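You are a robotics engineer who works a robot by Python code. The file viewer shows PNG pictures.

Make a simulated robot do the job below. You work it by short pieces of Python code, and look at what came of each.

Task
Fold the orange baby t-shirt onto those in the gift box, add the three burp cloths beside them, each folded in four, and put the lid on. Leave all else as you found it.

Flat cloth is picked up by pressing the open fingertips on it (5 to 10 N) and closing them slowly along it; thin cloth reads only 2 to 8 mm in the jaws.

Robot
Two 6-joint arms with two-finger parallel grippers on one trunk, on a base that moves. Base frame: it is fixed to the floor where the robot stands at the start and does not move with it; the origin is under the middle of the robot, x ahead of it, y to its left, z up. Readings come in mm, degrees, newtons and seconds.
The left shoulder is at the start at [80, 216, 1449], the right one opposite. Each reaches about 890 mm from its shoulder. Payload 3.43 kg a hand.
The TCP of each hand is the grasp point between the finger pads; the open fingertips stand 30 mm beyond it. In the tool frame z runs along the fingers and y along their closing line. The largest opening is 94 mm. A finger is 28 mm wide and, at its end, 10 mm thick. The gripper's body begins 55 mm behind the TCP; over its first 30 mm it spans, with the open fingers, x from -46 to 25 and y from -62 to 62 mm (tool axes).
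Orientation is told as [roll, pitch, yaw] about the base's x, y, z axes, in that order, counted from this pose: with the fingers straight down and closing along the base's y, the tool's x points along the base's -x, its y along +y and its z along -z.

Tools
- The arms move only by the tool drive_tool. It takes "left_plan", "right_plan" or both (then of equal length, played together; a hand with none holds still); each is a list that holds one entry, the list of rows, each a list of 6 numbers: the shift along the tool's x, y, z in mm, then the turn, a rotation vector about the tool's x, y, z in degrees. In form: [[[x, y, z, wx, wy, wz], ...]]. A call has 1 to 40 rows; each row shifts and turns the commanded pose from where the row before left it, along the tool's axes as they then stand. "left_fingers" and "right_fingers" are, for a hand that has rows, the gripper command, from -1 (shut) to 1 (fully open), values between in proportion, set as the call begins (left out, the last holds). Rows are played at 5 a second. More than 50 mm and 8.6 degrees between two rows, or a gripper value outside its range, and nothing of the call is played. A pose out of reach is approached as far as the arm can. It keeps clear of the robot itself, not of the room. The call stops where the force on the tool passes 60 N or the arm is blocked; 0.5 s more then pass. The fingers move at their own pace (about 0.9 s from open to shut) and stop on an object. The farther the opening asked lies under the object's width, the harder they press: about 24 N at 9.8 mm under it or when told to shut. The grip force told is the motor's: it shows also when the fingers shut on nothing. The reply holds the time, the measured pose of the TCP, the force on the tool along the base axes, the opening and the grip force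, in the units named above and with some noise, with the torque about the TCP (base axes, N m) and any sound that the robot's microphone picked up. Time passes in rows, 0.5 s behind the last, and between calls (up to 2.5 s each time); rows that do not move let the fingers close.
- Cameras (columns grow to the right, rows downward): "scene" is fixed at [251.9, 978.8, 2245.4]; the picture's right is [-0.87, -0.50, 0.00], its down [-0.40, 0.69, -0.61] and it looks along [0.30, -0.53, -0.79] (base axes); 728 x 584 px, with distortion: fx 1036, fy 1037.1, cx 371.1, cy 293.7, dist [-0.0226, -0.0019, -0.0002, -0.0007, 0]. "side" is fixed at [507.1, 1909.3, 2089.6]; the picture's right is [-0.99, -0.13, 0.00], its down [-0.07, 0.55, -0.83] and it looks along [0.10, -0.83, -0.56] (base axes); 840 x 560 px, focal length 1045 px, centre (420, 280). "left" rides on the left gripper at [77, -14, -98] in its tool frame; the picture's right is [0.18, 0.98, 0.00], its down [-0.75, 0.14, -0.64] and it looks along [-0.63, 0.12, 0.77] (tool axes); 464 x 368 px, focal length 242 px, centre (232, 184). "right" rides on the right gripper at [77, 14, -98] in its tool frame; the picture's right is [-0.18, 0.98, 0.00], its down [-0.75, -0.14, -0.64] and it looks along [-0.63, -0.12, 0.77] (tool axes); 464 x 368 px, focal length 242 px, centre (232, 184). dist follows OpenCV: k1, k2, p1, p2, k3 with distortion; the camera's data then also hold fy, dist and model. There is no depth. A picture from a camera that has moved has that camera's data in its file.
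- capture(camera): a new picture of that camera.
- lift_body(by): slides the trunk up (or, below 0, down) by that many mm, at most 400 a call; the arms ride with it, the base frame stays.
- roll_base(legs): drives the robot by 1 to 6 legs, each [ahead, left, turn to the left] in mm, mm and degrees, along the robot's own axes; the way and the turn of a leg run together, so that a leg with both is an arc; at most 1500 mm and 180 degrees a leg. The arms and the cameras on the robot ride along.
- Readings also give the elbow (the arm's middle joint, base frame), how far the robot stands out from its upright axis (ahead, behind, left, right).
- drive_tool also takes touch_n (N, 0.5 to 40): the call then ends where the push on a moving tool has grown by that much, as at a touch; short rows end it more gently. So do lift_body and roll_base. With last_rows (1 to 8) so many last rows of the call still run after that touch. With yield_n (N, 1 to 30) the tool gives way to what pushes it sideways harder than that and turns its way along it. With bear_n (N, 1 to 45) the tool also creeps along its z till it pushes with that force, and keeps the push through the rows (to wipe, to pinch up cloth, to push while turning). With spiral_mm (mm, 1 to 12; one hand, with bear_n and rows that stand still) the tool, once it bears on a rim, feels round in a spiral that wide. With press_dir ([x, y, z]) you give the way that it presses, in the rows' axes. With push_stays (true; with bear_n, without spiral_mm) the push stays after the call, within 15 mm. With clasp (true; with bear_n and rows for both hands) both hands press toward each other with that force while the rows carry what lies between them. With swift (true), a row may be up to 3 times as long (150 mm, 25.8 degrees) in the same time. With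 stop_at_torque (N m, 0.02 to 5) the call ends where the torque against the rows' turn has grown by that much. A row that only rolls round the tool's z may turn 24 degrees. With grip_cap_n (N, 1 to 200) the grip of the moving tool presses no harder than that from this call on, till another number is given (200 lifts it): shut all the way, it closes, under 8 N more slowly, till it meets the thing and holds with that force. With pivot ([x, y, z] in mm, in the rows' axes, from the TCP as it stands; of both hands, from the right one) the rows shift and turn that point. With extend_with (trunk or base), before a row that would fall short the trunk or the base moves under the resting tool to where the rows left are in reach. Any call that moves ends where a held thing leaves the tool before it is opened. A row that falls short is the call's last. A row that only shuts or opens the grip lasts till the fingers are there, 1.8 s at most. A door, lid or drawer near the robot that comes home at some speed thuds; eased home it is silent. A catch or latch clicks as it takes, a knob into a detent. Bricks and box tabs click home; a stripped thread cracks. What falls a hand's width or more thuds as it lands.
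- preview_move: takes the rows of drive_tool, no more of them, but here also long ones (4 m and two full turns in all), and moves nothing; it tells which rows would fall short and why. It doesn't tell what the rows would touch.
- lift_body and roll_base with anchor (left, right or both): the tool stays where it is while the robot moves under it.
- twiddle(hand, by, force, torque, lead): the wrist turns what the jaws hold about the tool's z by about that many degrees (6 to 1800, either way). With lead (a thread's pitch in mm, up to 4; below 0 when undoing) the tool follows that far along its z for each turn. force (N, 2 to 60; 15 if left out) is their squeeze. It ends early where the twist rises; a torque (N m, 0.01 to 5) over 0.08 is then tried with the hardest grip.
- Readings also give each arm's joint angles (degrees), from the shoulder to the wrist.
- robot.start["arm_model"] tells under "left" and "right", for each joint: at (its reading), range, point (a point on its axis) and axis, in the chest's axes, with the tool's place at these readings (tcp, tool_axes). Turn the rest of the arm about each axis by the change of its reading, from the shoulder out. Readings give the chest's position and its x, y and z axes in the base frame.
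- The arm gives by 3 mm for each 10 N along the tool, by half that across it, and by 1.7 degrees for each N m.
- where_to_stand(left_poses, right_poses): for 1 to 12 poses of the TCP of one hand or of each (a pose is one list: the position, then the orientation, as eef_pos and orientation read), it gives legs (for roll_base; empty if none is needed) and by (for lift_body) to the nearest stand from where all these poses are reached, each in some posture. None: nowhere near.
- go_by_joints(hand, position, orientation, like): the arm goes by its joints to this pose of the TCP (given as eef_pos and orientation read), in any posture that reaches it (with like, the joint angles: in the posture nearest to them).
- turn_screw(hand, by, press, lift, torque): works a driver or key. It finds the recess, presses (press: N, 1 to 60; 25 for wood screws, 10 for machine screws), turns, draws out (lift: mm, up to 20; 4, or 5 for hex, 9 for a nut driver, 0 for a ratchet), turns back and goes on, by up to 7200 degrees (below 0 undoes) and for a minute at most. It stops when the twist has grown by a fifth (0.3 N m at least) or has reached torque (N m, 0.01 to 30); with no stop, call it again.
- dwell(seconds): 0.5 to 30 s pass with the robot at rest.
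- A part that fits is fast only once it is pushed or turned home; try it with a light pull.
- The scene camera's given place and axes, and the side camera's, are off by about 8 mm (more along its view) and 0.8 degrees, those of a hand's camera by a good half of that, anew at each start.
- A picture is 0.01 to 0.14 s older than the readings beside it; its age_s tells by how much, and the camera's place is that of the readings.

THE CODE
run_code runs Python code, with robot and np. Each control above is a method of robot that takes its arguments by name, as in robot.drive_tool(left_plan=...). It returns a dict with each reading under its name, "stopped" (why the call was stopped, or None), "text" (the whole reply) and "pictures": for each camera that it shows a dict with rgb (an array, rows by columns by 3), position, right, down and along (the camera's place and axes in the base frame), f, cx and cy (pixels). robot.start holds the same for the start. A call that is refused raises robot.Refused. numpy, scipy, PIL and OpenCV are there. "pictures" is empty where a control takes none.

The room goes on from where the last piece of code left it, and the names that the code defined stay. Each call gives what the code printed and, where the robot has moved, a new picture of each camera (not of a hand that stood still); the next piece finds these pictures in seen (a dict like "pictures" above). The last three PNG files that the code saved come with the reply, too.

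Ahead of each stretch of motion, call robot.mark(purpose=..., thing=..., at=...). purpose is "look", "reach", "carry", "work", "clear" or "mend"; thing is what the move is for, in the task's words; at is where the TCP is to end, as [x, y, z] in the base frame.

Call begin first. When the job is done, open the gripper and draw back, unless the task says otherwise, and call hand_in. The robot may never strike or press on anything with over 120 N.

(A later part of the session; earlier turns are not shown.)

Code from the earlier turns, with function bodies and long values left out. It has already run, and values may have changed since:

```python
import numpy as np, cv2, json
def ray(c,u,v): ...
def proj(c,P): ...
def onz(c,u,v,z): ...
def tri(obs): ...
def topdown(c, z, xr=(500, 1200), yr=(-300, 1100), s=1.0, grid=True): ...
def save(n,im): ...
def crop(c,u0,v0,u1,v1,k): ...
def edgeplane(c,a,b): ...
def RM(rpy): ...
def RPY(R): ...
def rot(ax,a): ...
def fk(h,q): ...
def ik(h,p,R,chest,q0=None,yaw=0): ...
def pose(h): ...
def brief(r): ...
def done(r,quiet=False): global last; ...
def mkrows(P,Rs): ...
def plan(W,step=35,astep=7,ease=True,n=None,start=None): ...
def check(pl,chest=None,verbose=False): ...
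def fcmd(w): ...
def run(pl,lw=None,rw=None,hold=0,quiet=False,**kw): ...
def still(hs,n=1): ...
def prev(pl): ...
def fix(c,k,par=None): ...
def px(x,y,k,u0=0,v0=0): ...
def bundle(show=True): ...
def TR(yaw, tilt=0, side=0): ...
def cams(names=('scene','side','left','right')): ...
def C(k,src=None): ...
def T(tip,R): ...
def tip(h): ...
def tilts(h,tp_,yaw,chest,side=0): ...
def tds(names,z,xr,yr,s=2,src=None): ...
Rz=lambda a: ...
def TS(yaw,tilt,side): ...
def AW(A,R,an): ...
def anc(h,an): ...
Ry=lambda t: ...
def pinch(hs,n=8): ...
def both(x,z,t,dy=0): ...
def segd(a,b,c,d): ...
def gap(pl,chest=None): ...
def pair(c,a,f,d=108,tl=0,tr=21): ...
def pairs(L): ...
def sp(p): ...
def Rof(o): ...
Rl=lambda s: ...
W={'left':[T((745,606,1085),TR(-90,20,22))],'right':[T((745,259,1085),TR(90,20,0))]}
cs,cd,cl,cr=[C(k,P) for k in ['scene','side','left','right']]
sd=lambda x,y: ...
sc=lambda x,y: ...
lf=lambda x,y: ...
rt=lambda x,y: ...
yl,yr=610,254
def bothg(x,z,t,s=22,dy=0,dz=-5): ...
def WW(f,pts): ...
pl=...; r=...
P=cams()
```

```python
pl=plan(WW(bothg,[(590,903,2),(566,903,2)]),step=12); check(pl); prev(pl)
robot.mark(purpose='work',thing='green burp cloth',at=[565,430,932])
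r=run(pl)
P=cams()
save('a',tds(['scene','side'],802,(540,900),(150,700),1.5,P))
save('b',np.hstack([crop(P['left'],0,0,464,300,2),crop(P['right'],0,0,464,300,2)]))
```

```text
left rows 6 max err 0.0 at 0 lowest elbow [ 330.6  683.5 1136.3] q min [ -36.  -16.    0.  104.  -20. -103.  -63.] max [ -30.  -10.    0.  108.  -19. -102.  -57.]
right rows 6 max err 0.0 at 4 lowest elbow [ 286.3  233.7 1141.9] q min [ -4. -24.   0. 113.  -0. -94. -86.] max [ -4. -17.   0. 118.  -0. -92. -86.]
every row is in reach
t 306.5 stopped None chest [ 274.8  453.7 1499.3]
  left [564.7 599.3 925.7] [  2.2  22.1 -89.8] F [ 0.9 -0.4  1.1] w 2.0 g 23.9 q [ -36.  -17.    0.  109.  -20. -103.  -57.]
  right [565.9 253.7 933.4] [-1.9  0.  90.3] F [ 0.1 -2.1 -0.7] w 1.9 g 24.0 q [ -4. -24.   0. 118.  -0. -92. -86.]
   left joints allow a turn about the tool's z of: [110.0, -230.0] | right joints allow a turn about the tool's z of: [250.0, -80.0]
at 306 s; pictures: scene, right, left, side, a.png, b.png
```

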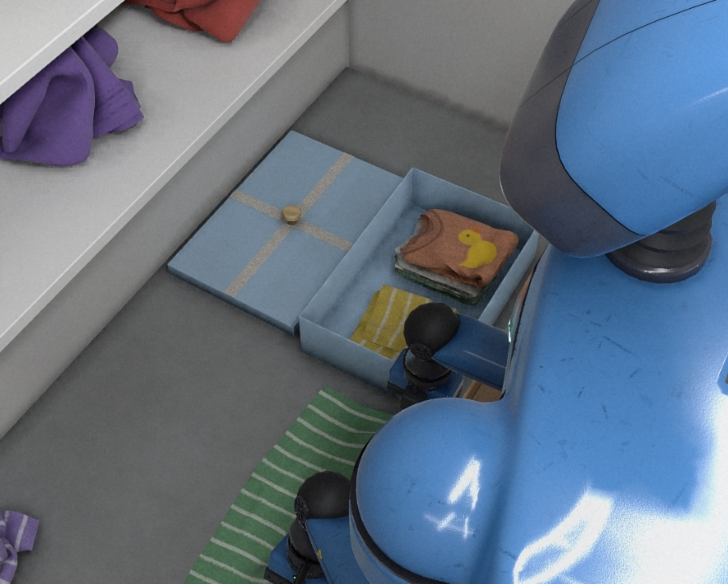

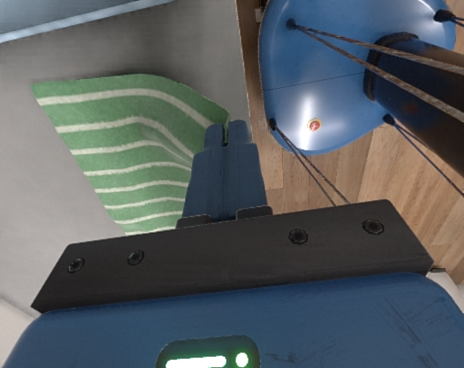

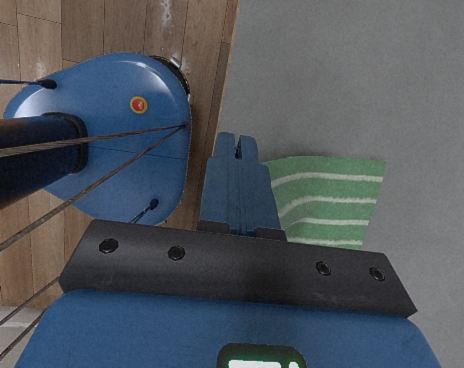

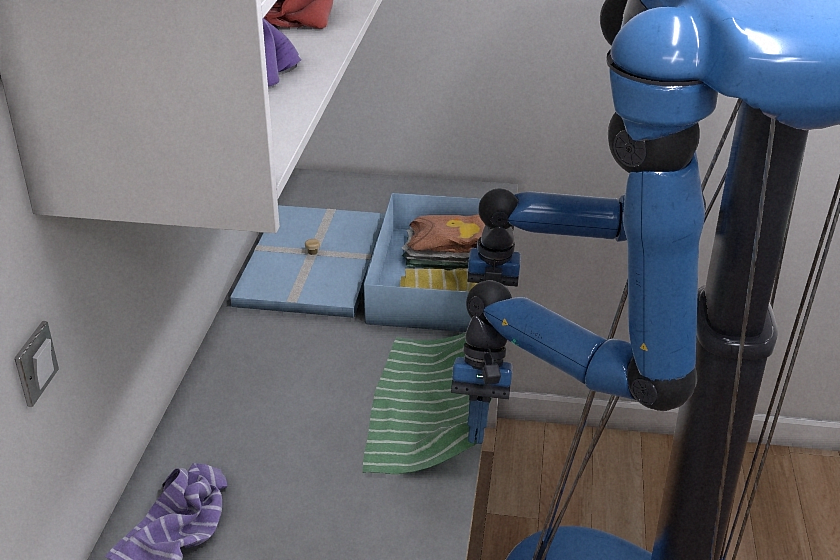

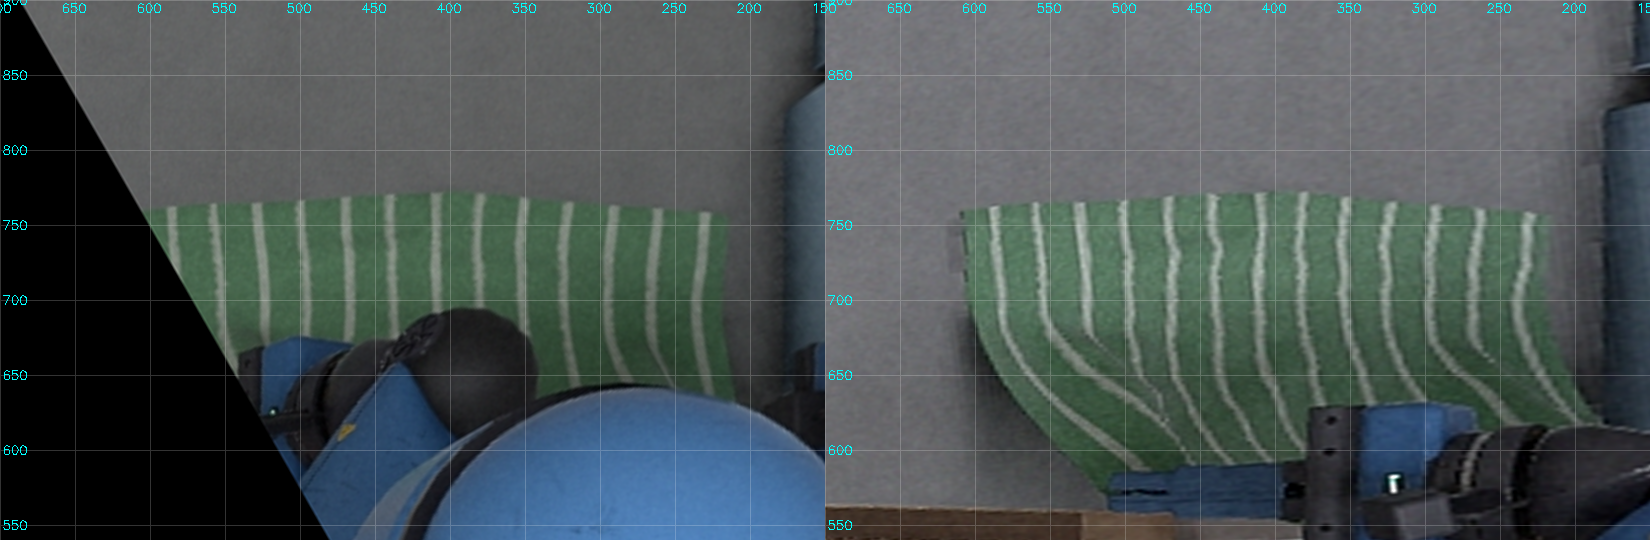

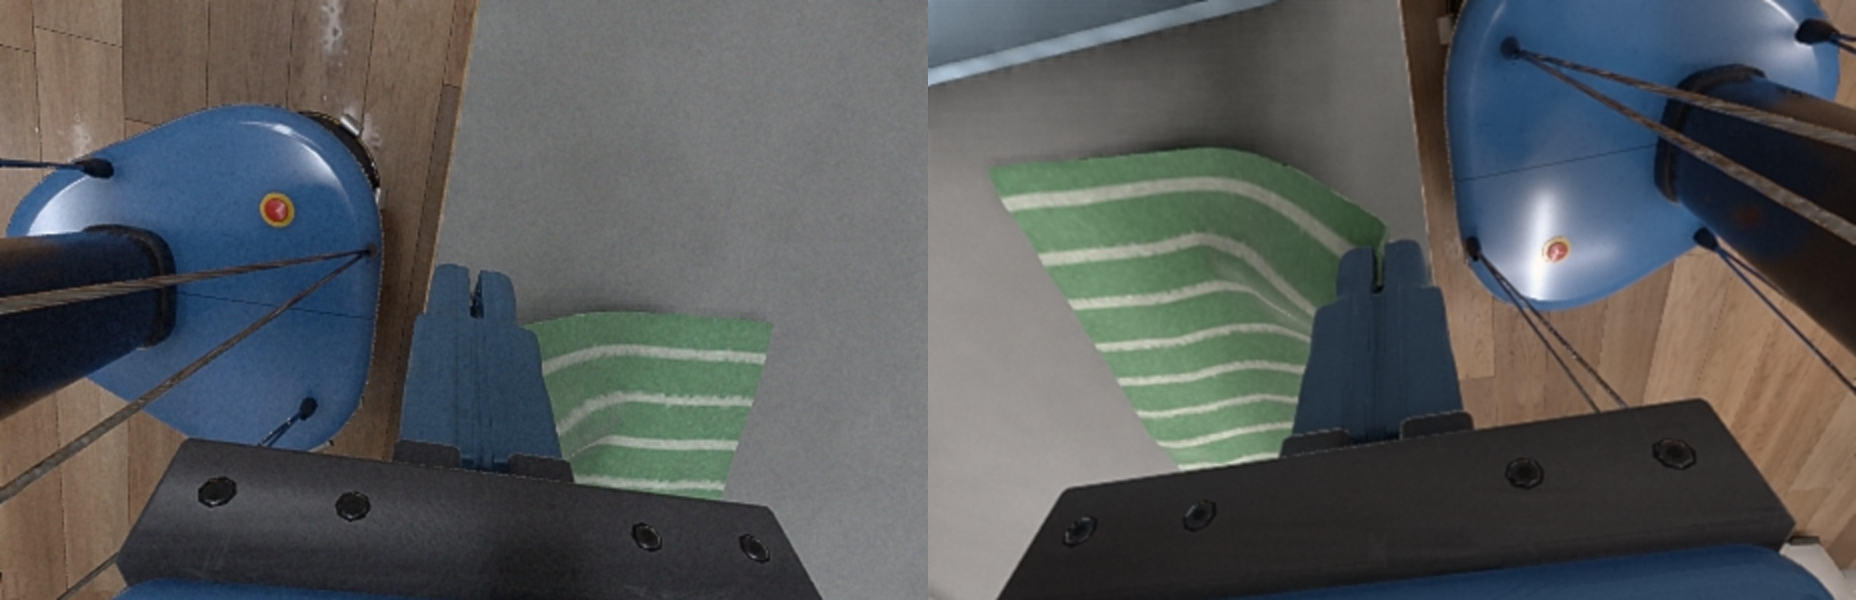

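```python
def bg(x,z,t,s,yl_,yr_,dz=0): return T((x,yl_,z+dz),TR(-90,t,s)),T((x,yr_,z),TR(90,t))
pl=plan(WW(bg,[(600,900,1,22,608,249,-5),(650,888,-2,20,605,242,-4),(700,858,-6,17,602,237,-2),(728,828,-10,14,601,235,0),(738,813,-12,12,601,235,1)]),step=20); check(pl)
robot.mark(purpose='work',thing='green burp cloth',at=[744,418,842])
r=run(pl)
P=cams()
save('a',tds(['scene','side'],804,(580,850),(170,670),1.8,P))
save('b',np.hstack([crop(P['left'],100,40,400,260,3),crop(P['right'],60,40,360,260,3)]))
```

```text
left rows 13 max err 0.0 at 2 lowest elbow [ 361.1  666.  1135.3] q min [ -36.  -17.    0.   53.  -20. -103.  -72.] max [-15.  20.   0. 109.  -8. -87. -57.]
right rows 13 max err 0.0 at 3 lowest elbow [ 347.5  238.1 1135.2] q min [ -4. -24.   0.  59.  -0. -96. -90.] max [  1.  16.   0. 118.   0. -87. -86.]
t 309.6 stopped None chest [ 275.7  453.6 1499.3]
  left [745.  594.4 841.4] [-12.1  11.9 -90.1] F [-1.3 -0.3  0.9] w 2.0 g 24.7 q [-15.  20.   0.  52.  -8. -87. -72.]
  right [743.8 234.4 842.6] [12.   0.1 89.9] F [-3.1 -0.8  1. ] w 1.9 g 24.0 q [  1.  16.   0.  60.  -0. -87. -90.]
   left joints allow a turn about the tool's z of: [100.0, -240.0] | right joints allow a turn about the tool's z of: [260.0, -80.0]
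at 310 s; pictures: scene, right, left, side, a.png, b.png
```

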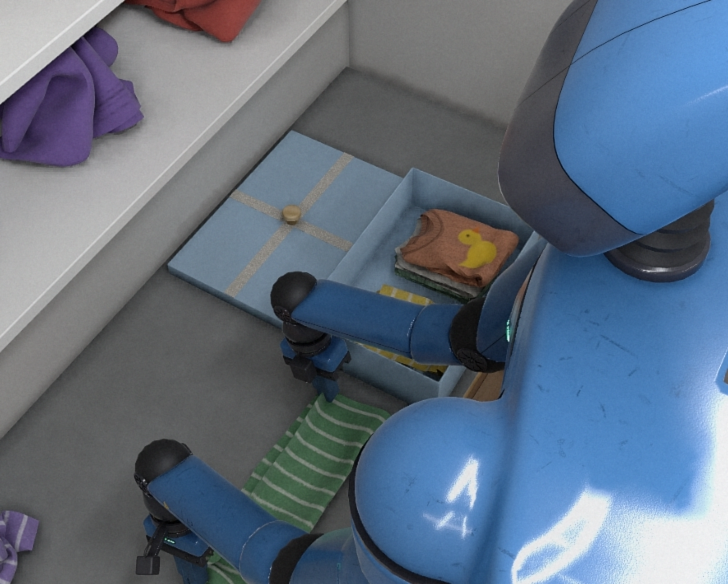

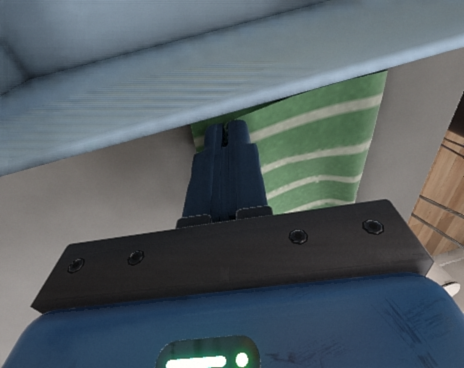

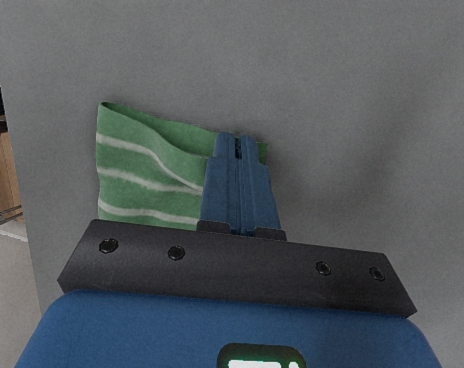

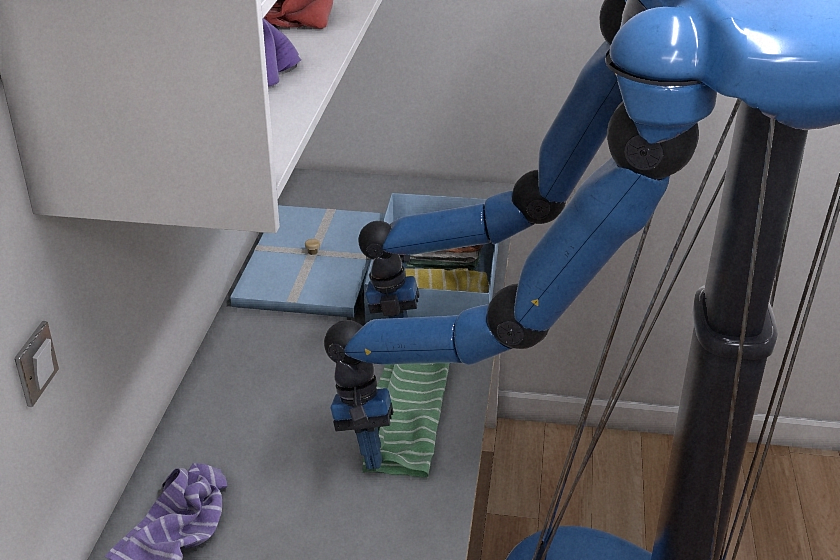

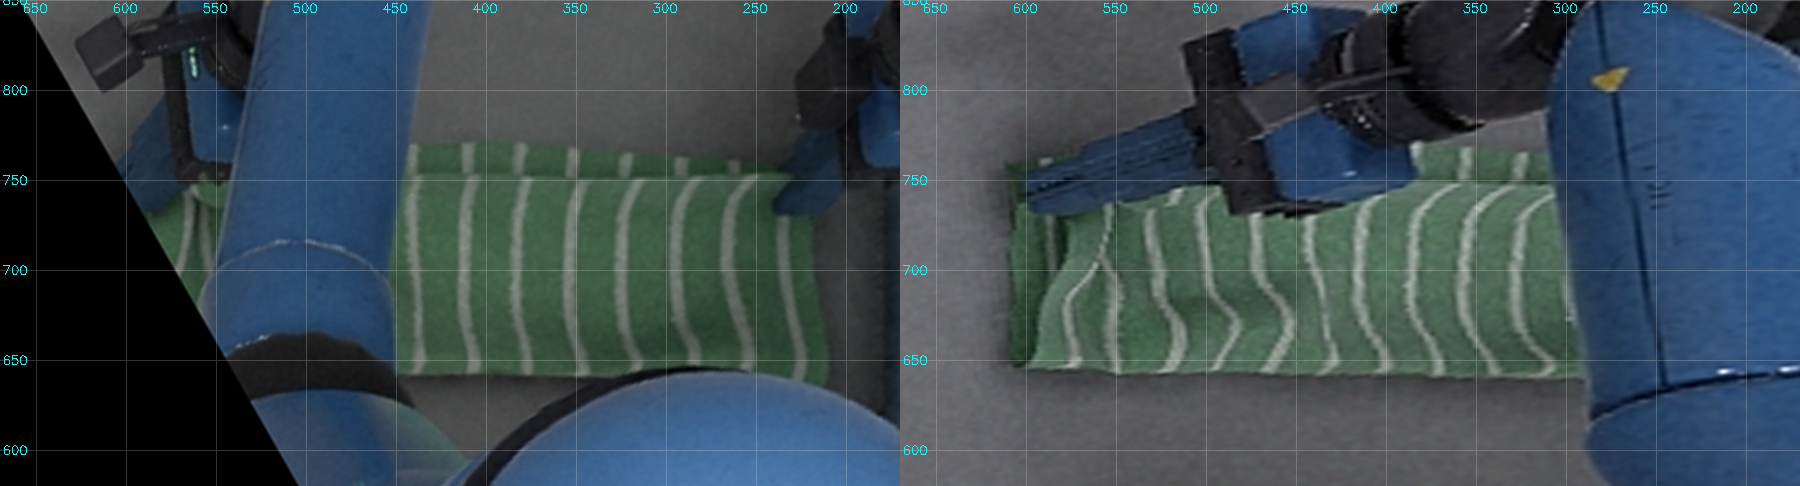

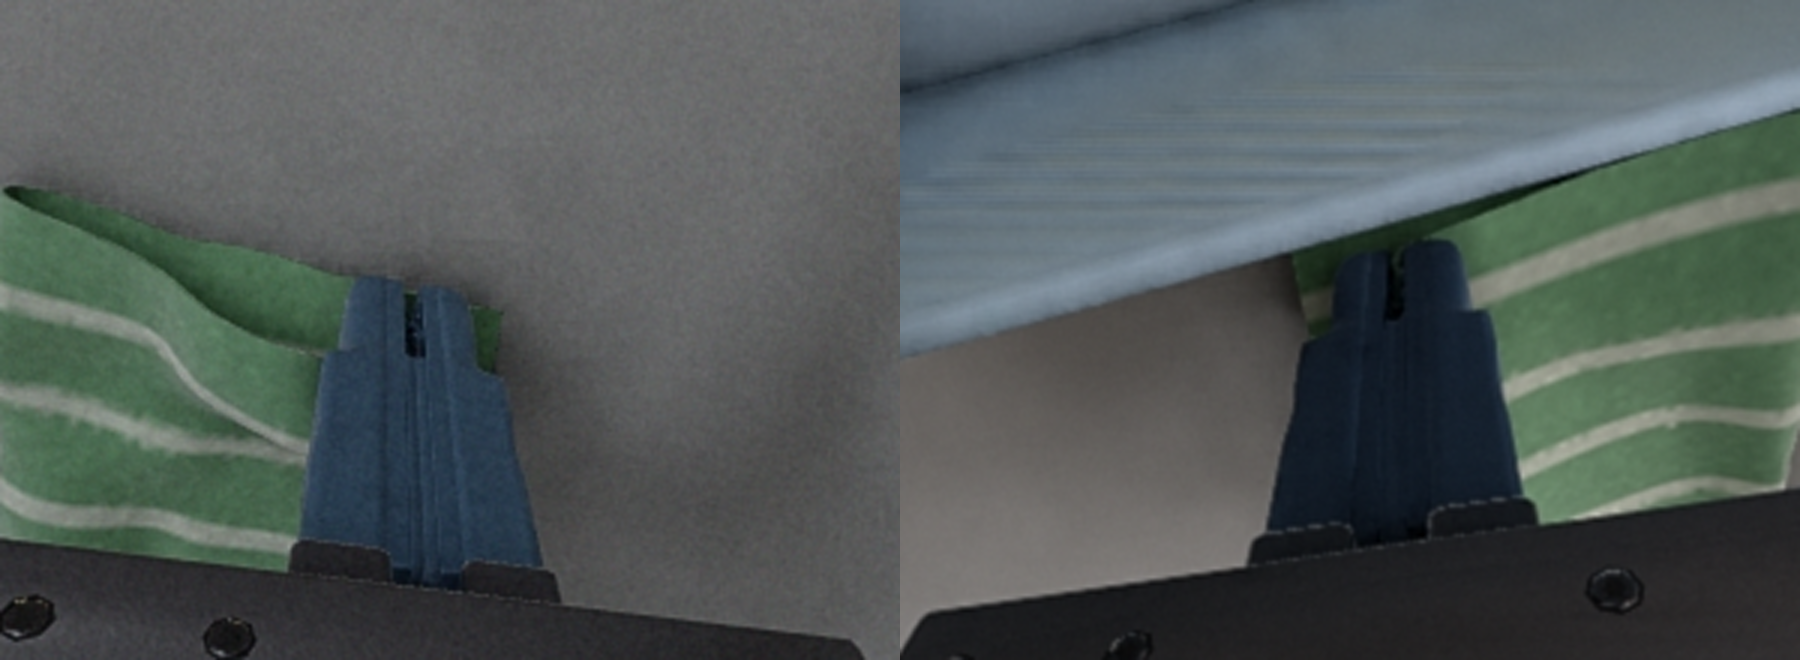

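```python
pl=plan(WW(bg,[(743,812,-12,12,608,233,1)]),n=2,ease=False)
r=run(pl,quiet=True); print(r['left_contact_force'],r['right_contact_force'])
robot.mark(purpose='clear',thing='green burp cloth',at=[755,418,900])
pl=plan(WW(bg,[(752,813,-12,12,609,233,1)]),n=4,ease=False)
r=run(pl,lw=40,rw=40,quiet=True)
W={'left':[T((757,610,835),TR(-90,-10,10)),T((765,592,875),TR(-112,-4,3))],'right':[T((757,235,835),TR(90,-10)),T((725,300,872),TR(62,-3))]}
pl=plan(W,step=28); check(pl)
r=run(pl,rw=44,lw=46)
P=cams()
save('a',tds(['scene','side'],804,(580,850),(170,670),1.8,P))
save('b',np.hstack([crop(P['left'],100,40,400,260,3),crop(P['right'],60,40,360,260,3)]))
```

```text
[0.5, -2.3, 0.7] [-2.7, 1.9, 0.3]
left rows 7 max err 0.0 at 7 lowest elbow [ 471.7  644.8 1155.4] q min [ -14.   13.    0.   48.   -9.  -93. -100.] max [-12.  23.   0.  75.  -2. -86. -73.]
right rows 7 max err 0.0 at 7 lowest elbow [ 423.6  249.1 1141.7] q min [ -9.   5.   0.  55.  -0. -93. -91.] max [  1.  19.   0.  85.   1. -86. -53.]
t 313.5 stopped None chest [ 275.4  453.5 1499.3]
  left [766.8 589.9 904.9] [  -4.8    1.4 -112.2] F [ 1.4 -0.5  0.8] w 46.0 g 0.0 q [ -12.   13.    0.   75.   -2.  -93. -100.]
  right [727.  298.9 902.4] [ 2.9  1.  62.2] F [ 0.7 -1.8 -0.7] w 43.9 g 0.1 q [ -9.   5.   0.  86.   1. -93. -53.]
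   left joints allow a turn about the tool's z of: [70.0, -270.0] | right joints allow a turn about the tool's z of: [220.0, -110.0]
at 313 s; pictures: scene, right, left, side, a.png, b.png
```

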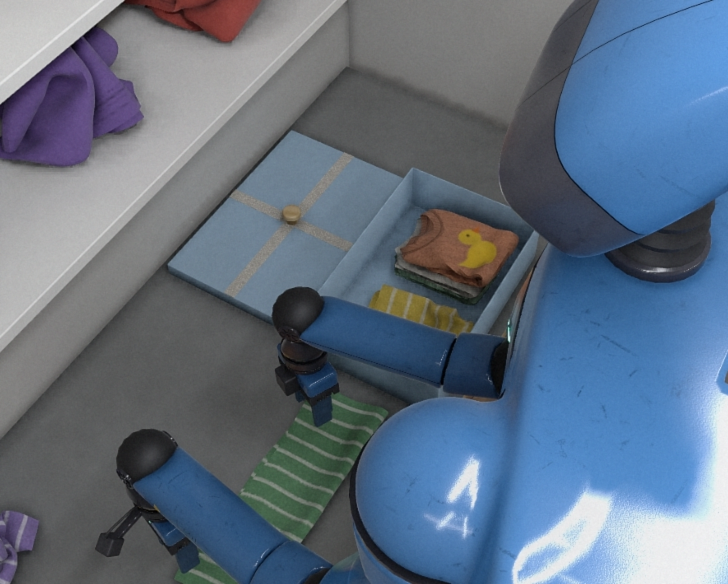

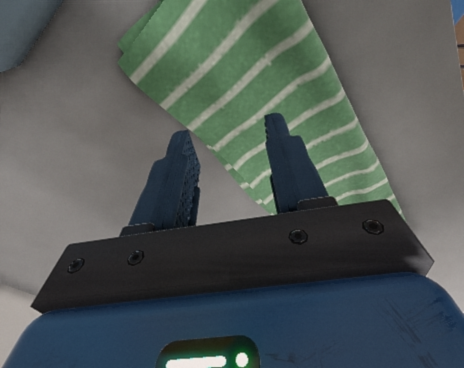

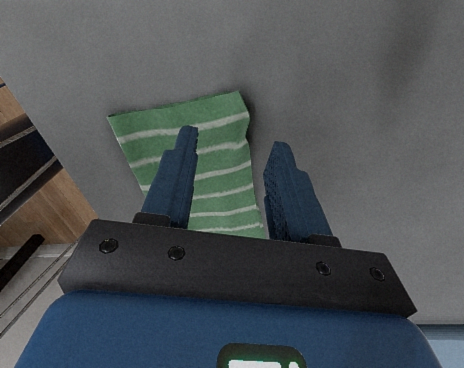

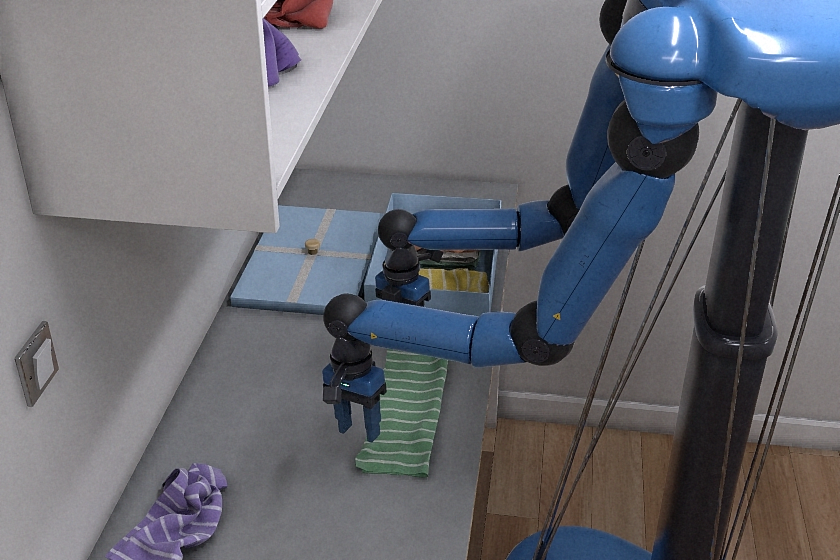

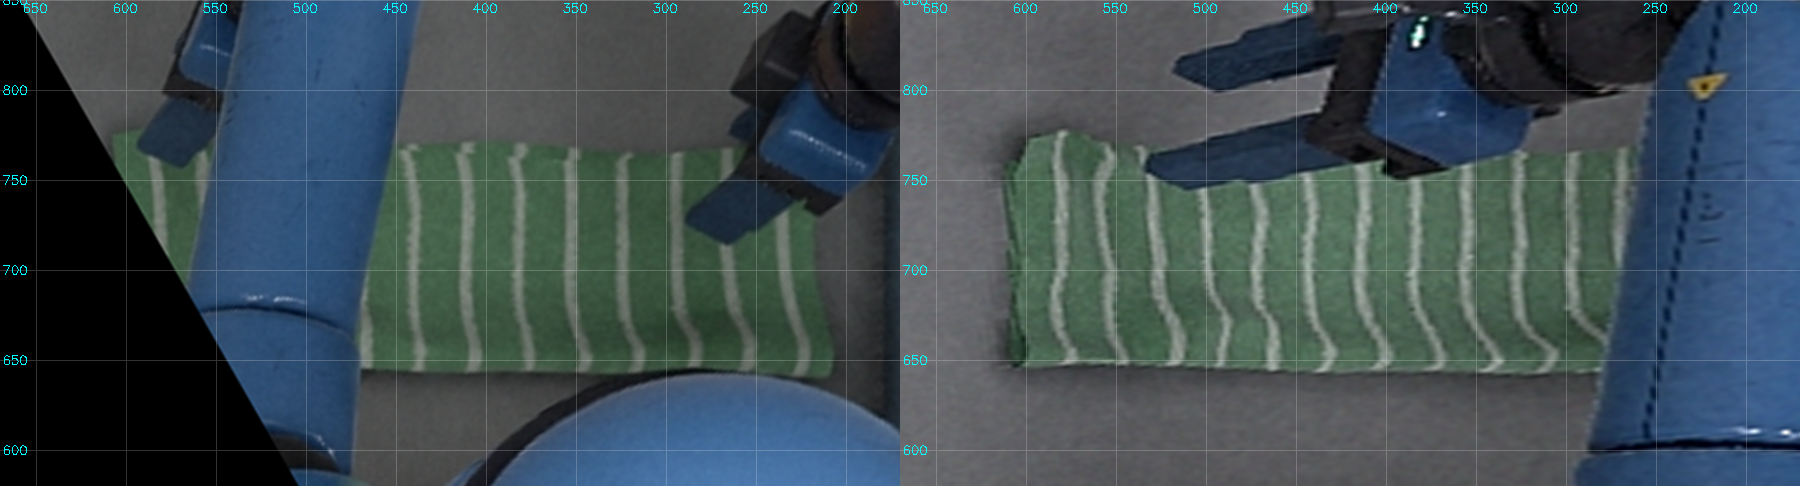

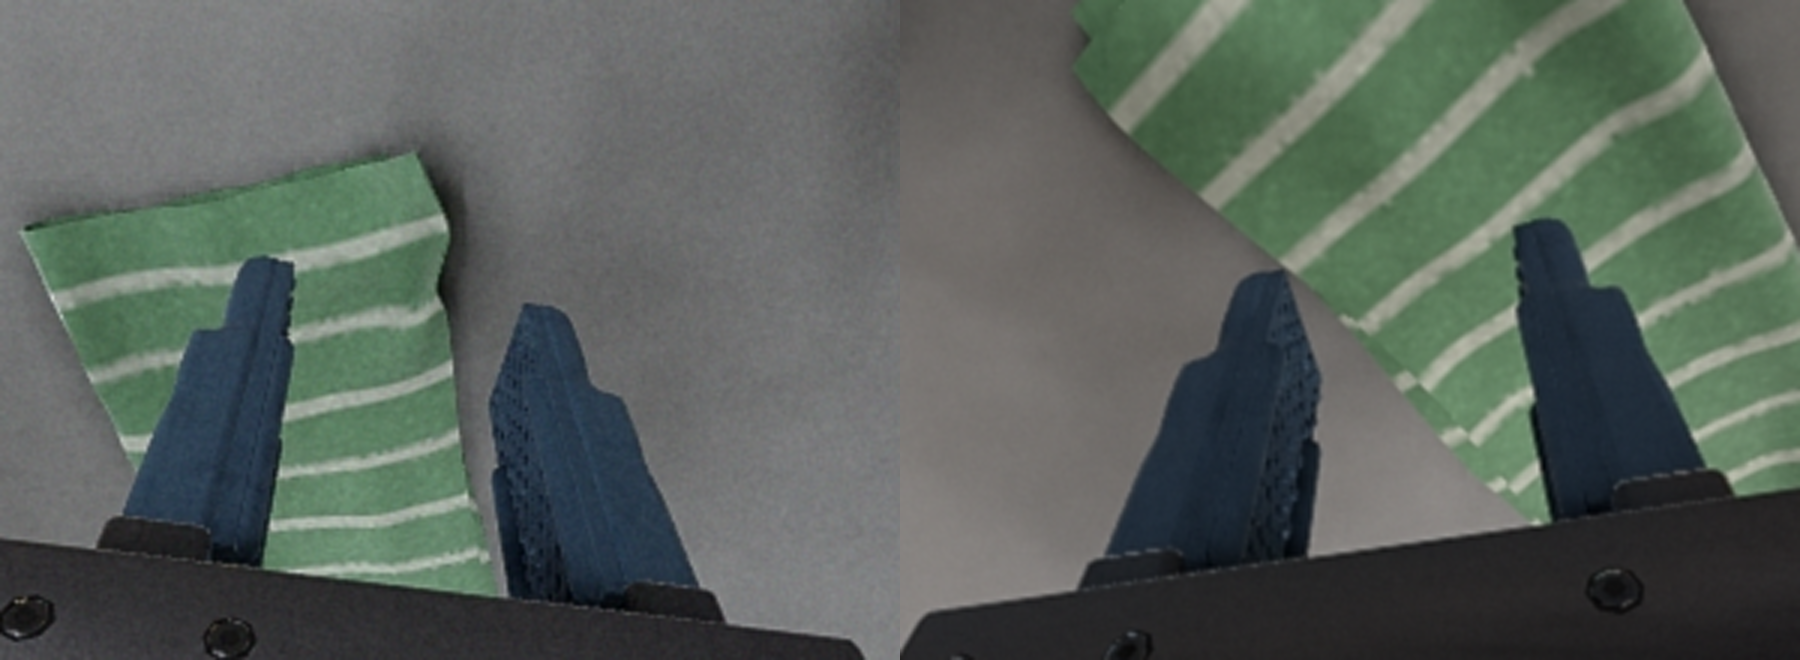

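```python
W={'right':[T((680,365,862),TR(28)),T((650,404,832),TR(2)),T((649,408,807),TR(0))],
   'left':[T((770,580,877),TR(-128)),T((775,570,878),TR(-143)),T((778,565,878),TR(-150))]}
pl=plan(W,step=35,astep=8); check(pl); gap(pl)
st={h:W[h][-1] for h in W}
W2={'right':[T((649,408,812),TR(0,10)),T((649,408,812),TR(0,18))],
    'left':[T((770,485,865),TR(-166)),T((760,412,828),TR(-180))]}
pl2=plan(W2,start=st); check(pl2); gap(pl2)
prev({h:(pl[h][0]+pl2[h][0],None,None) for h in W})
robot.mark(purpose='reach',thing='green burp cloth',at=[649,408,832])
r=run(pl,quiet=True)
r=pinch(['right'])
P=cams()
save('a',tds(['scene','side'],804,(580,850),(170,670),1.8,P))
save('b',np.hstack([crop(P['left'],0,0,464,300,2),crop(P['right'],0,0,464,300,2)]))
```

```text
right rows 11 max err 0.0 at 0 lowest elbow [ 376.7  248.9 1135.9] q min [-30.  -2.   0.  80.   0. -93. -53.] max [ -9.   5.   0.  90.   1. -79.  30.]
left rows 11 max err 0.0 at 4 lowest elbow [ 459.3  647.1 1151.3] q min [ -14.   11.    0.   75.   -2.  -93. -136.] max [ -12.   13.    0.   78.    0.  -89. -100.]
gap fore-fore 198 fore-hand 198 hand-hand 203
right rows 7 max err 0.0 at 3 lowest elbow [ 358.5  239.8 1135.2] q min [-37. -10.   0.  80. -12. -79.  30.] max [-30.  -1.   0.  88.   0. -64.  42.]
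left rows 7 max err 0.0 at 1 lowest elbow [ 470.2  640.9 1155.2] q min [ -33.   13.    0.   49.    0.  -89. -148.] max [ -14.   25.    0.   76.    0.  -74. -136.]
gap fore-fore 131 fore-hand 131 hand-hand 143
every row is in reach
t 322.6 stopped None chest [ 274.5  453.4 1499.4]
  left [777.8 565.2 908.8] [   0.1    0.2 -149.7] F [0.1 2.2 1.4] w 46.0 g 0.0 q [ -14.   13.    0.   76.   -0.  -89. -136.]
  right [649.8 408.6 832.3] [-0.2 -0.3  0.1] F [ 0.9 -3.1  7.7] w 2.3 g 10.2 q [-30.  -0.   0.  79.  -0. -78.  30.]
   right joints allow a turn about the tool's z of: [140.0, -200.0]
touch z {'right': 802.7}
at 323 s; pictures: scene, right, left, side, a.png, b.png
```

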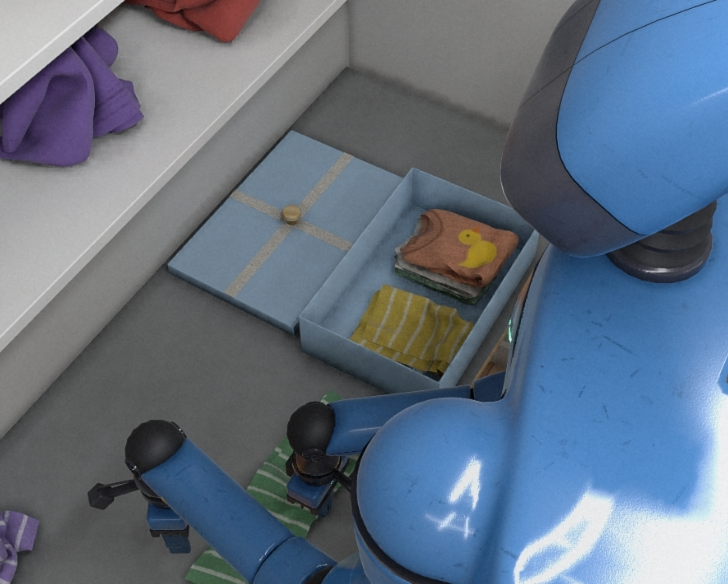

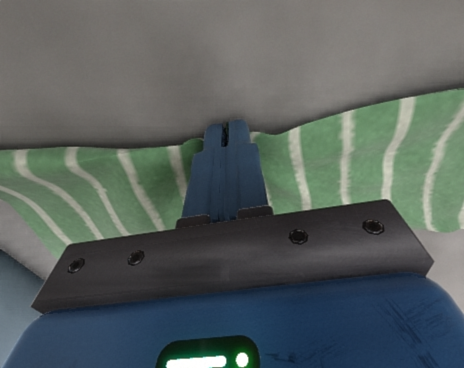

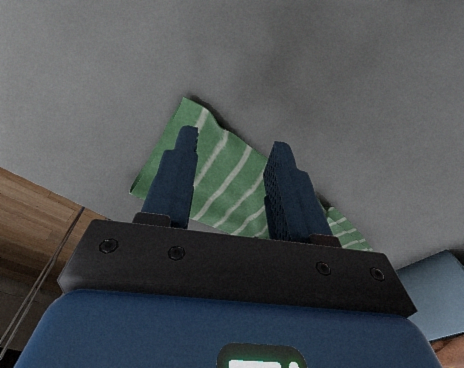

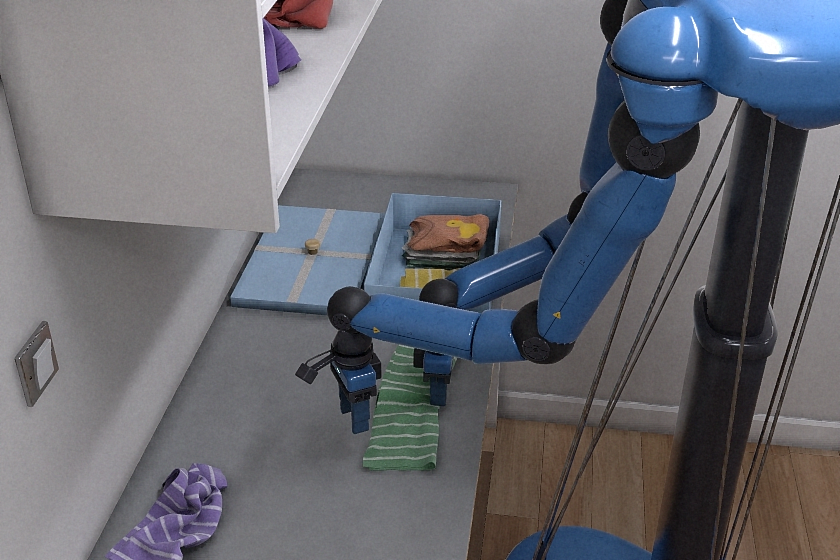

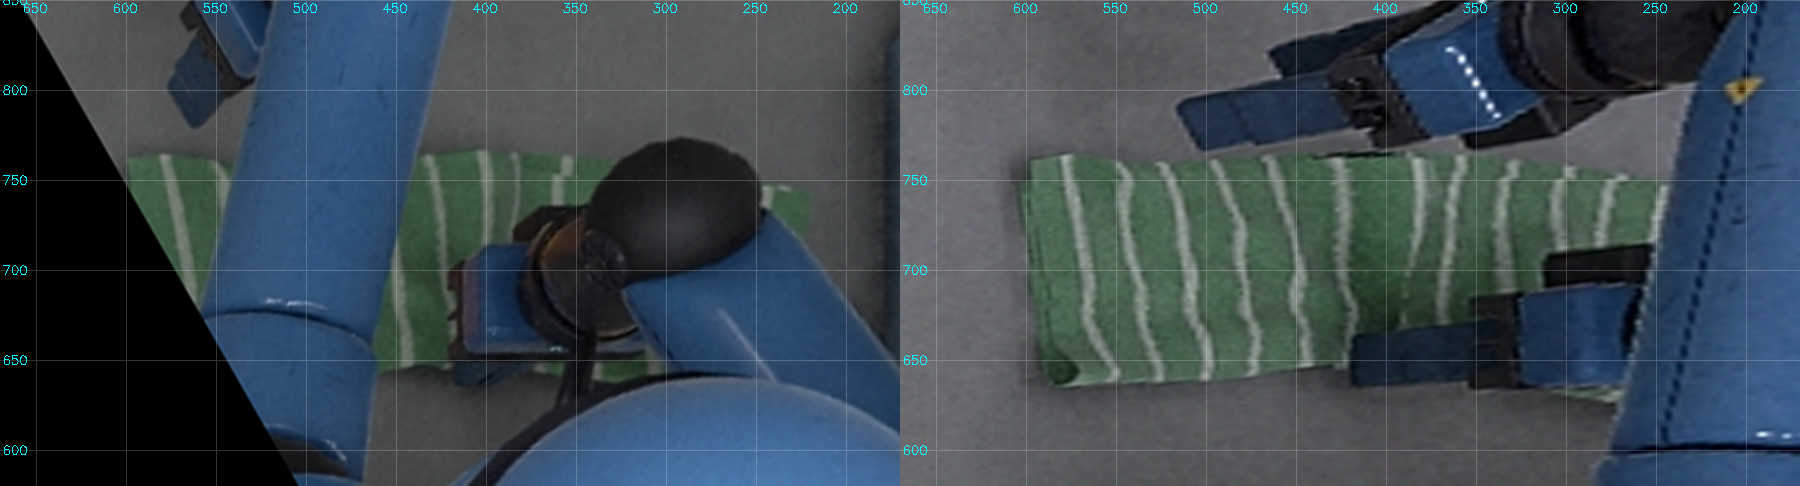

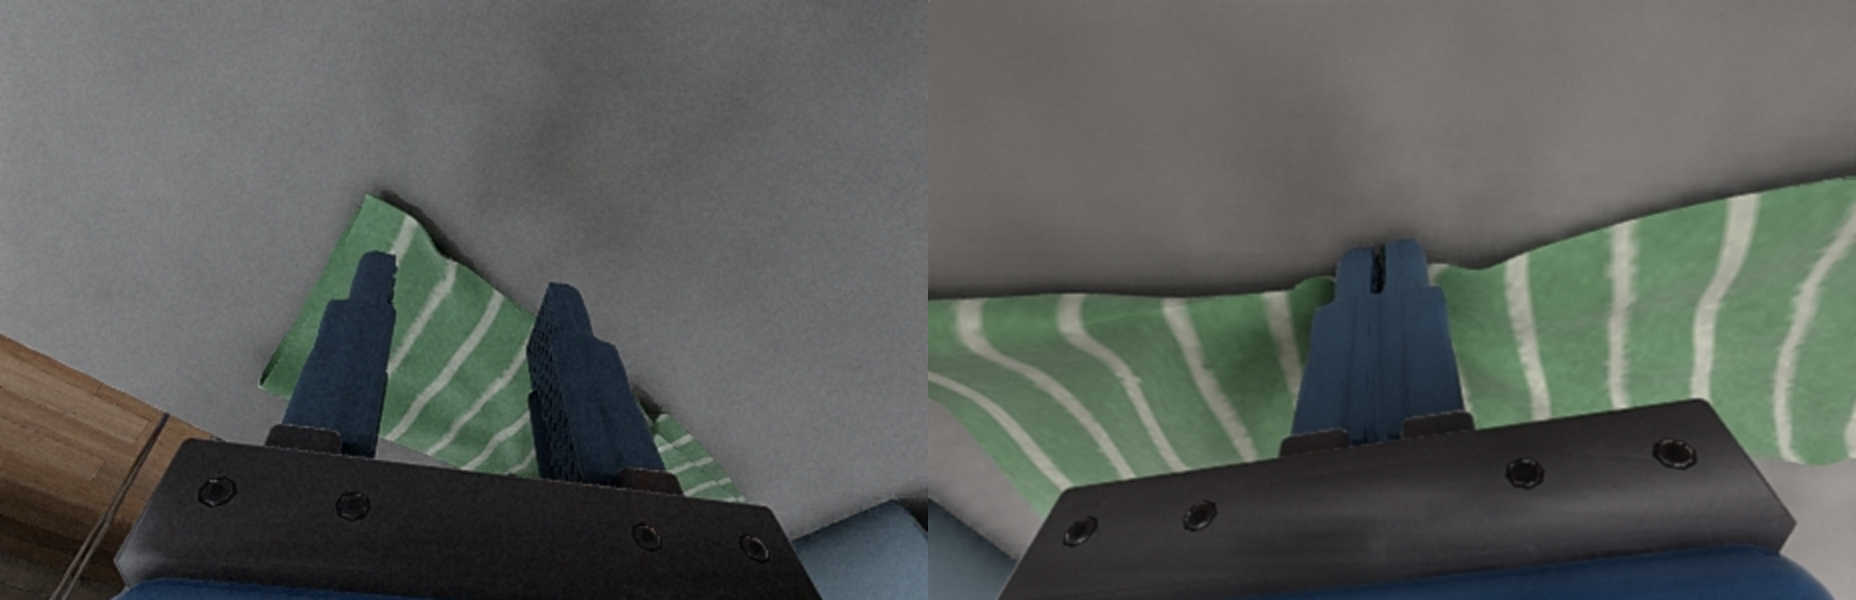

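```python
W2={'right':[T((650,408.5,812),TR(0,11)),T((650,408.5,813),TR(0,20))],
    'left':[T((768,485,868),TR(-166)),T((756,408,838),TR(-180))]}
pl=plan(W2); check(pl); gap(pl)
robot.mark(purpose='reach',thing='green burp cloth',at=[755,408,832])
r=run(pl,lw=48)
P=cams()
save('a',tds(['scene','side','left'],803,(620,830),(280,560),2.2,P))
save('b',np.hstack([crop(P['left'],130,90,340,240,5),crop(P['right'],130,90,310,240,5)]))
```

```text
right rows 7 max err 0.0 at 2 lowest elbow [ 356.8  239.2 1135.3] q min [-38. -10.   0.  79. -14. -78.  30.] max [-30.  -0.   0.  88.  -0. -63.  43.]
left rows 7 max err 0.0 at 0 lowest elbow [ 469.   640.9 1155.2] q min [ -33.   13.    0.   53.   -0.  -89. -147.] max [ -14.   24.    0.   76.    0.  -77. -136.]
gap fore-fore 135 fore-hand 135 hand-hand 143
t 324.4 stopped None chest [ 275.3  453.3 1499.3]
  left [755.8 407.3 868.3] [  0.    0.1 179.9] F [ 0.8 -0.8  0.9] w 49.0 g 0.1 q [ -33.   23.    0.   54.   -0.  -77. -147.]
  right [638.7 407.9 837.5] [  0.1 -20.   -0.1] F [-0.4 -0.5 -1. ] w 2.3 g 9.8 q [-38. -10.   0.  88. -14. -62.  44.]
   left joints allow a turn about the tool's z of: [20.0, -320.0] | right joints allow a turn about the tool's z of: [130.0, -210.0]
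at 324 s; pictures: scene, right, left, side, a.png, b.png
```

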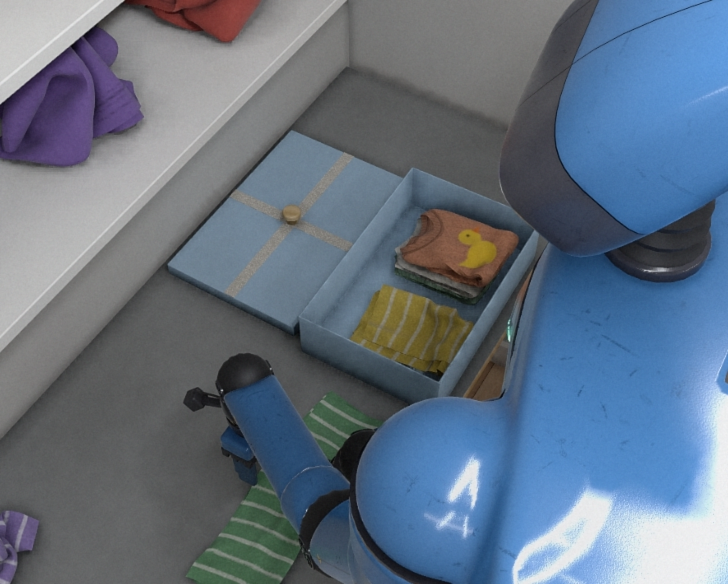

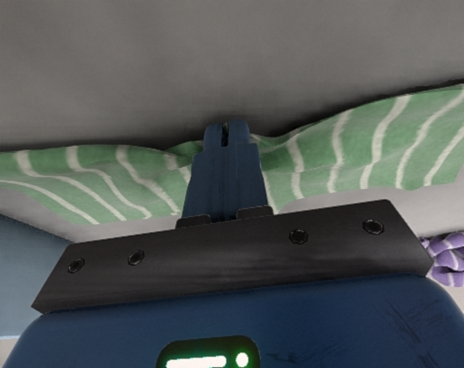

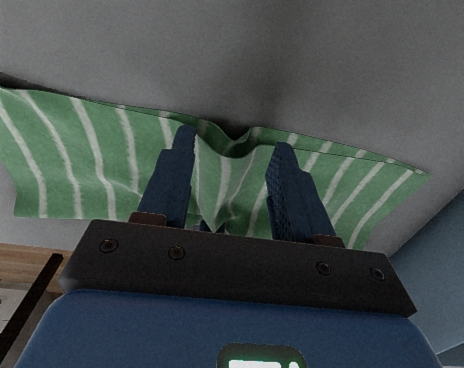

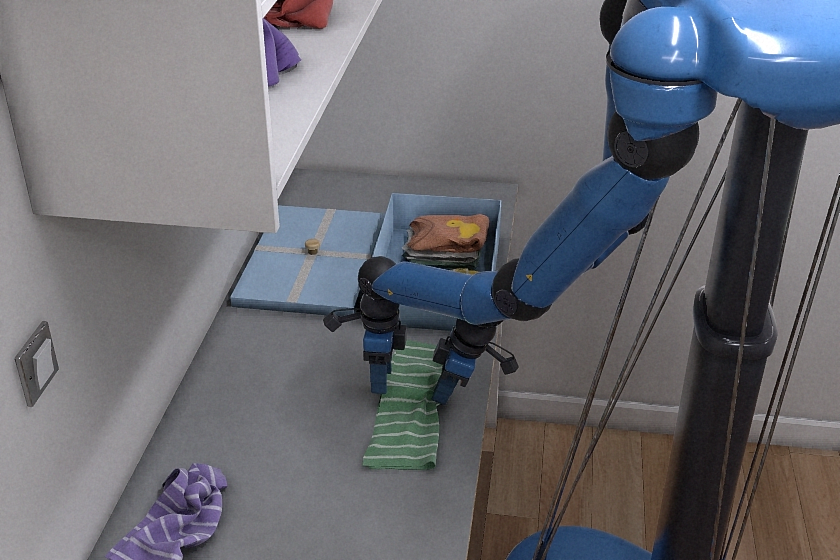

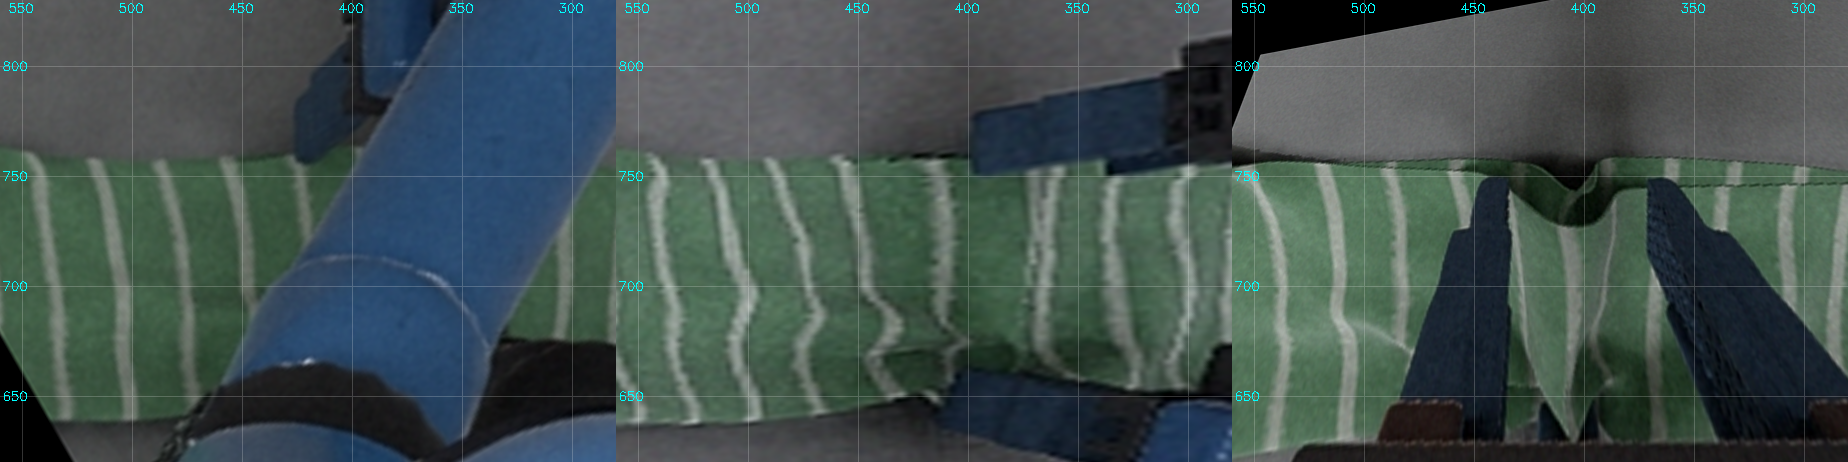

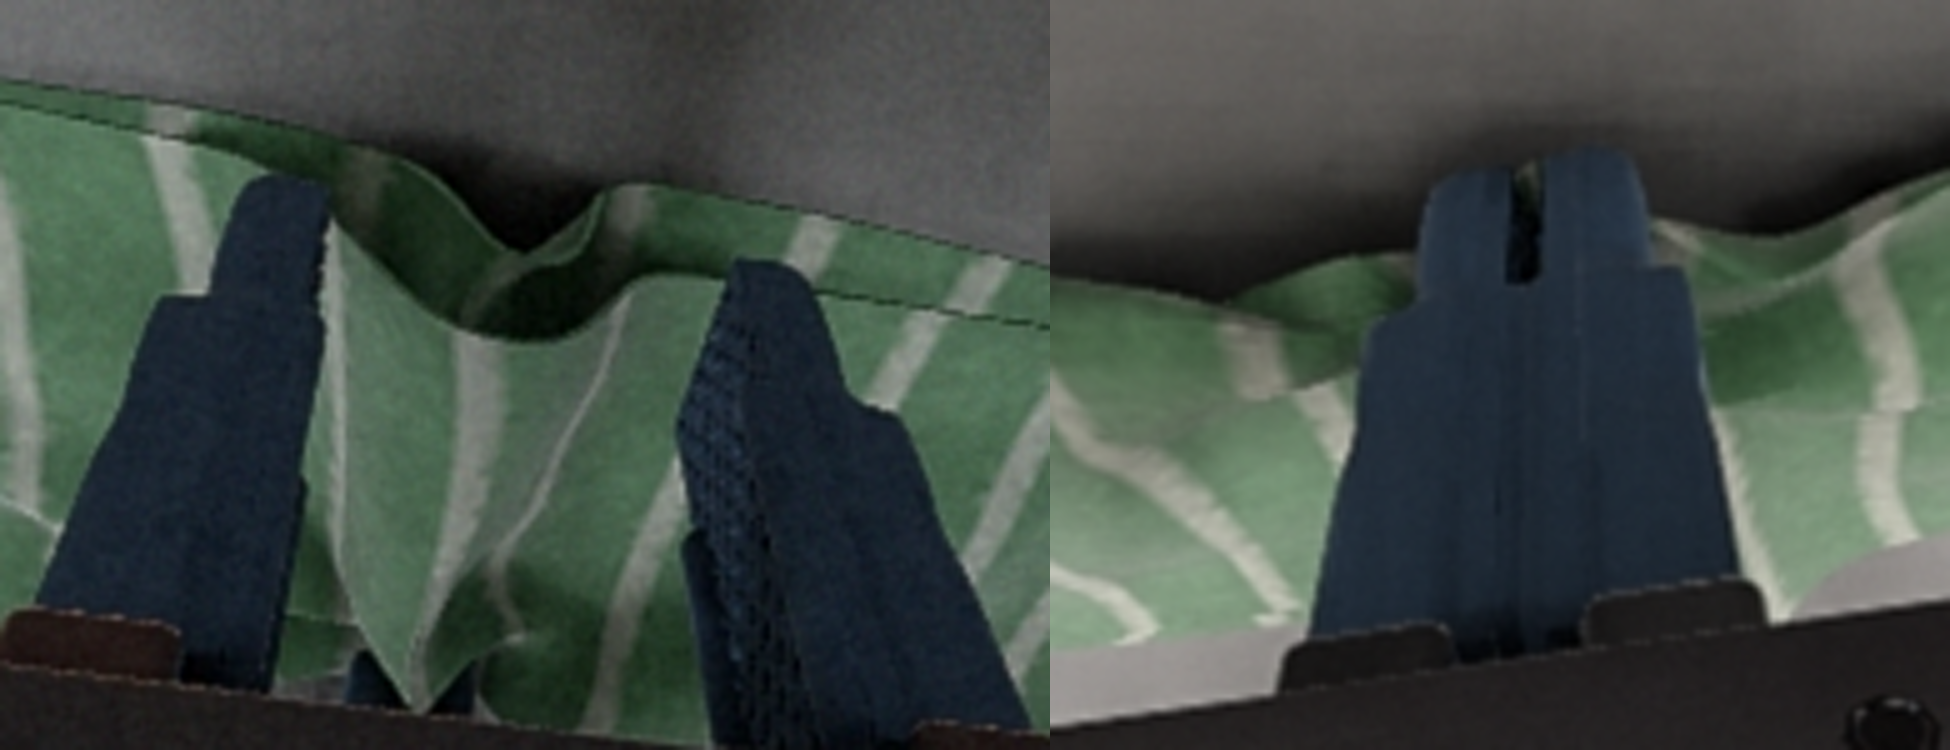

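```python
pl=plan({'left':[T((750,405,803.5),TR(-180,-1))]},step=14); check(pl)
r=run(pl,quiet=True)
r=run(still(['left'],2),lw=0,grip_cap_n=200)
P=cams(['left','right'])
save('b',np.hstack([crop(P['left'],130,90,340,240,5),crop(P['right'],130,90,310,240,5)]))
print(tip('left'),tip('right'))
```

```text
left rows 5 max err 0.0 at 0 lowest elbow [ 503.5  571.9 1181.6] q min [ -34.   23.    0.   40.   -0.  -77. -147.] max [ -33.   27.    0.   53.    1.  -68. -147.]
t 328.4 stopped None chest [ 275.1  453.7 1499.3]
  left [750.9 405.6 833.7] [  0.   -1.2 179.9] F [ 0.9 -0.4 -0.2] w 5.5 g 24.0 q [ -34.   28.    0.   40.    1.  -68. -147.]
  right [638.4 407.9 837.4] [  0.1 -19.9  -0.1] F [-0.3 -0.7 -0.9] w 2.3 g 9.7 q [-38. -10.   0.  88. -14. -62.  44.]
   left joints allow a turn about the tool's z of: [20.0, -320.0]
[750.3 405.6 803.7] [648.6 407.9 809.2]
at 328 s; pictures: scene, left, side, b.png
```

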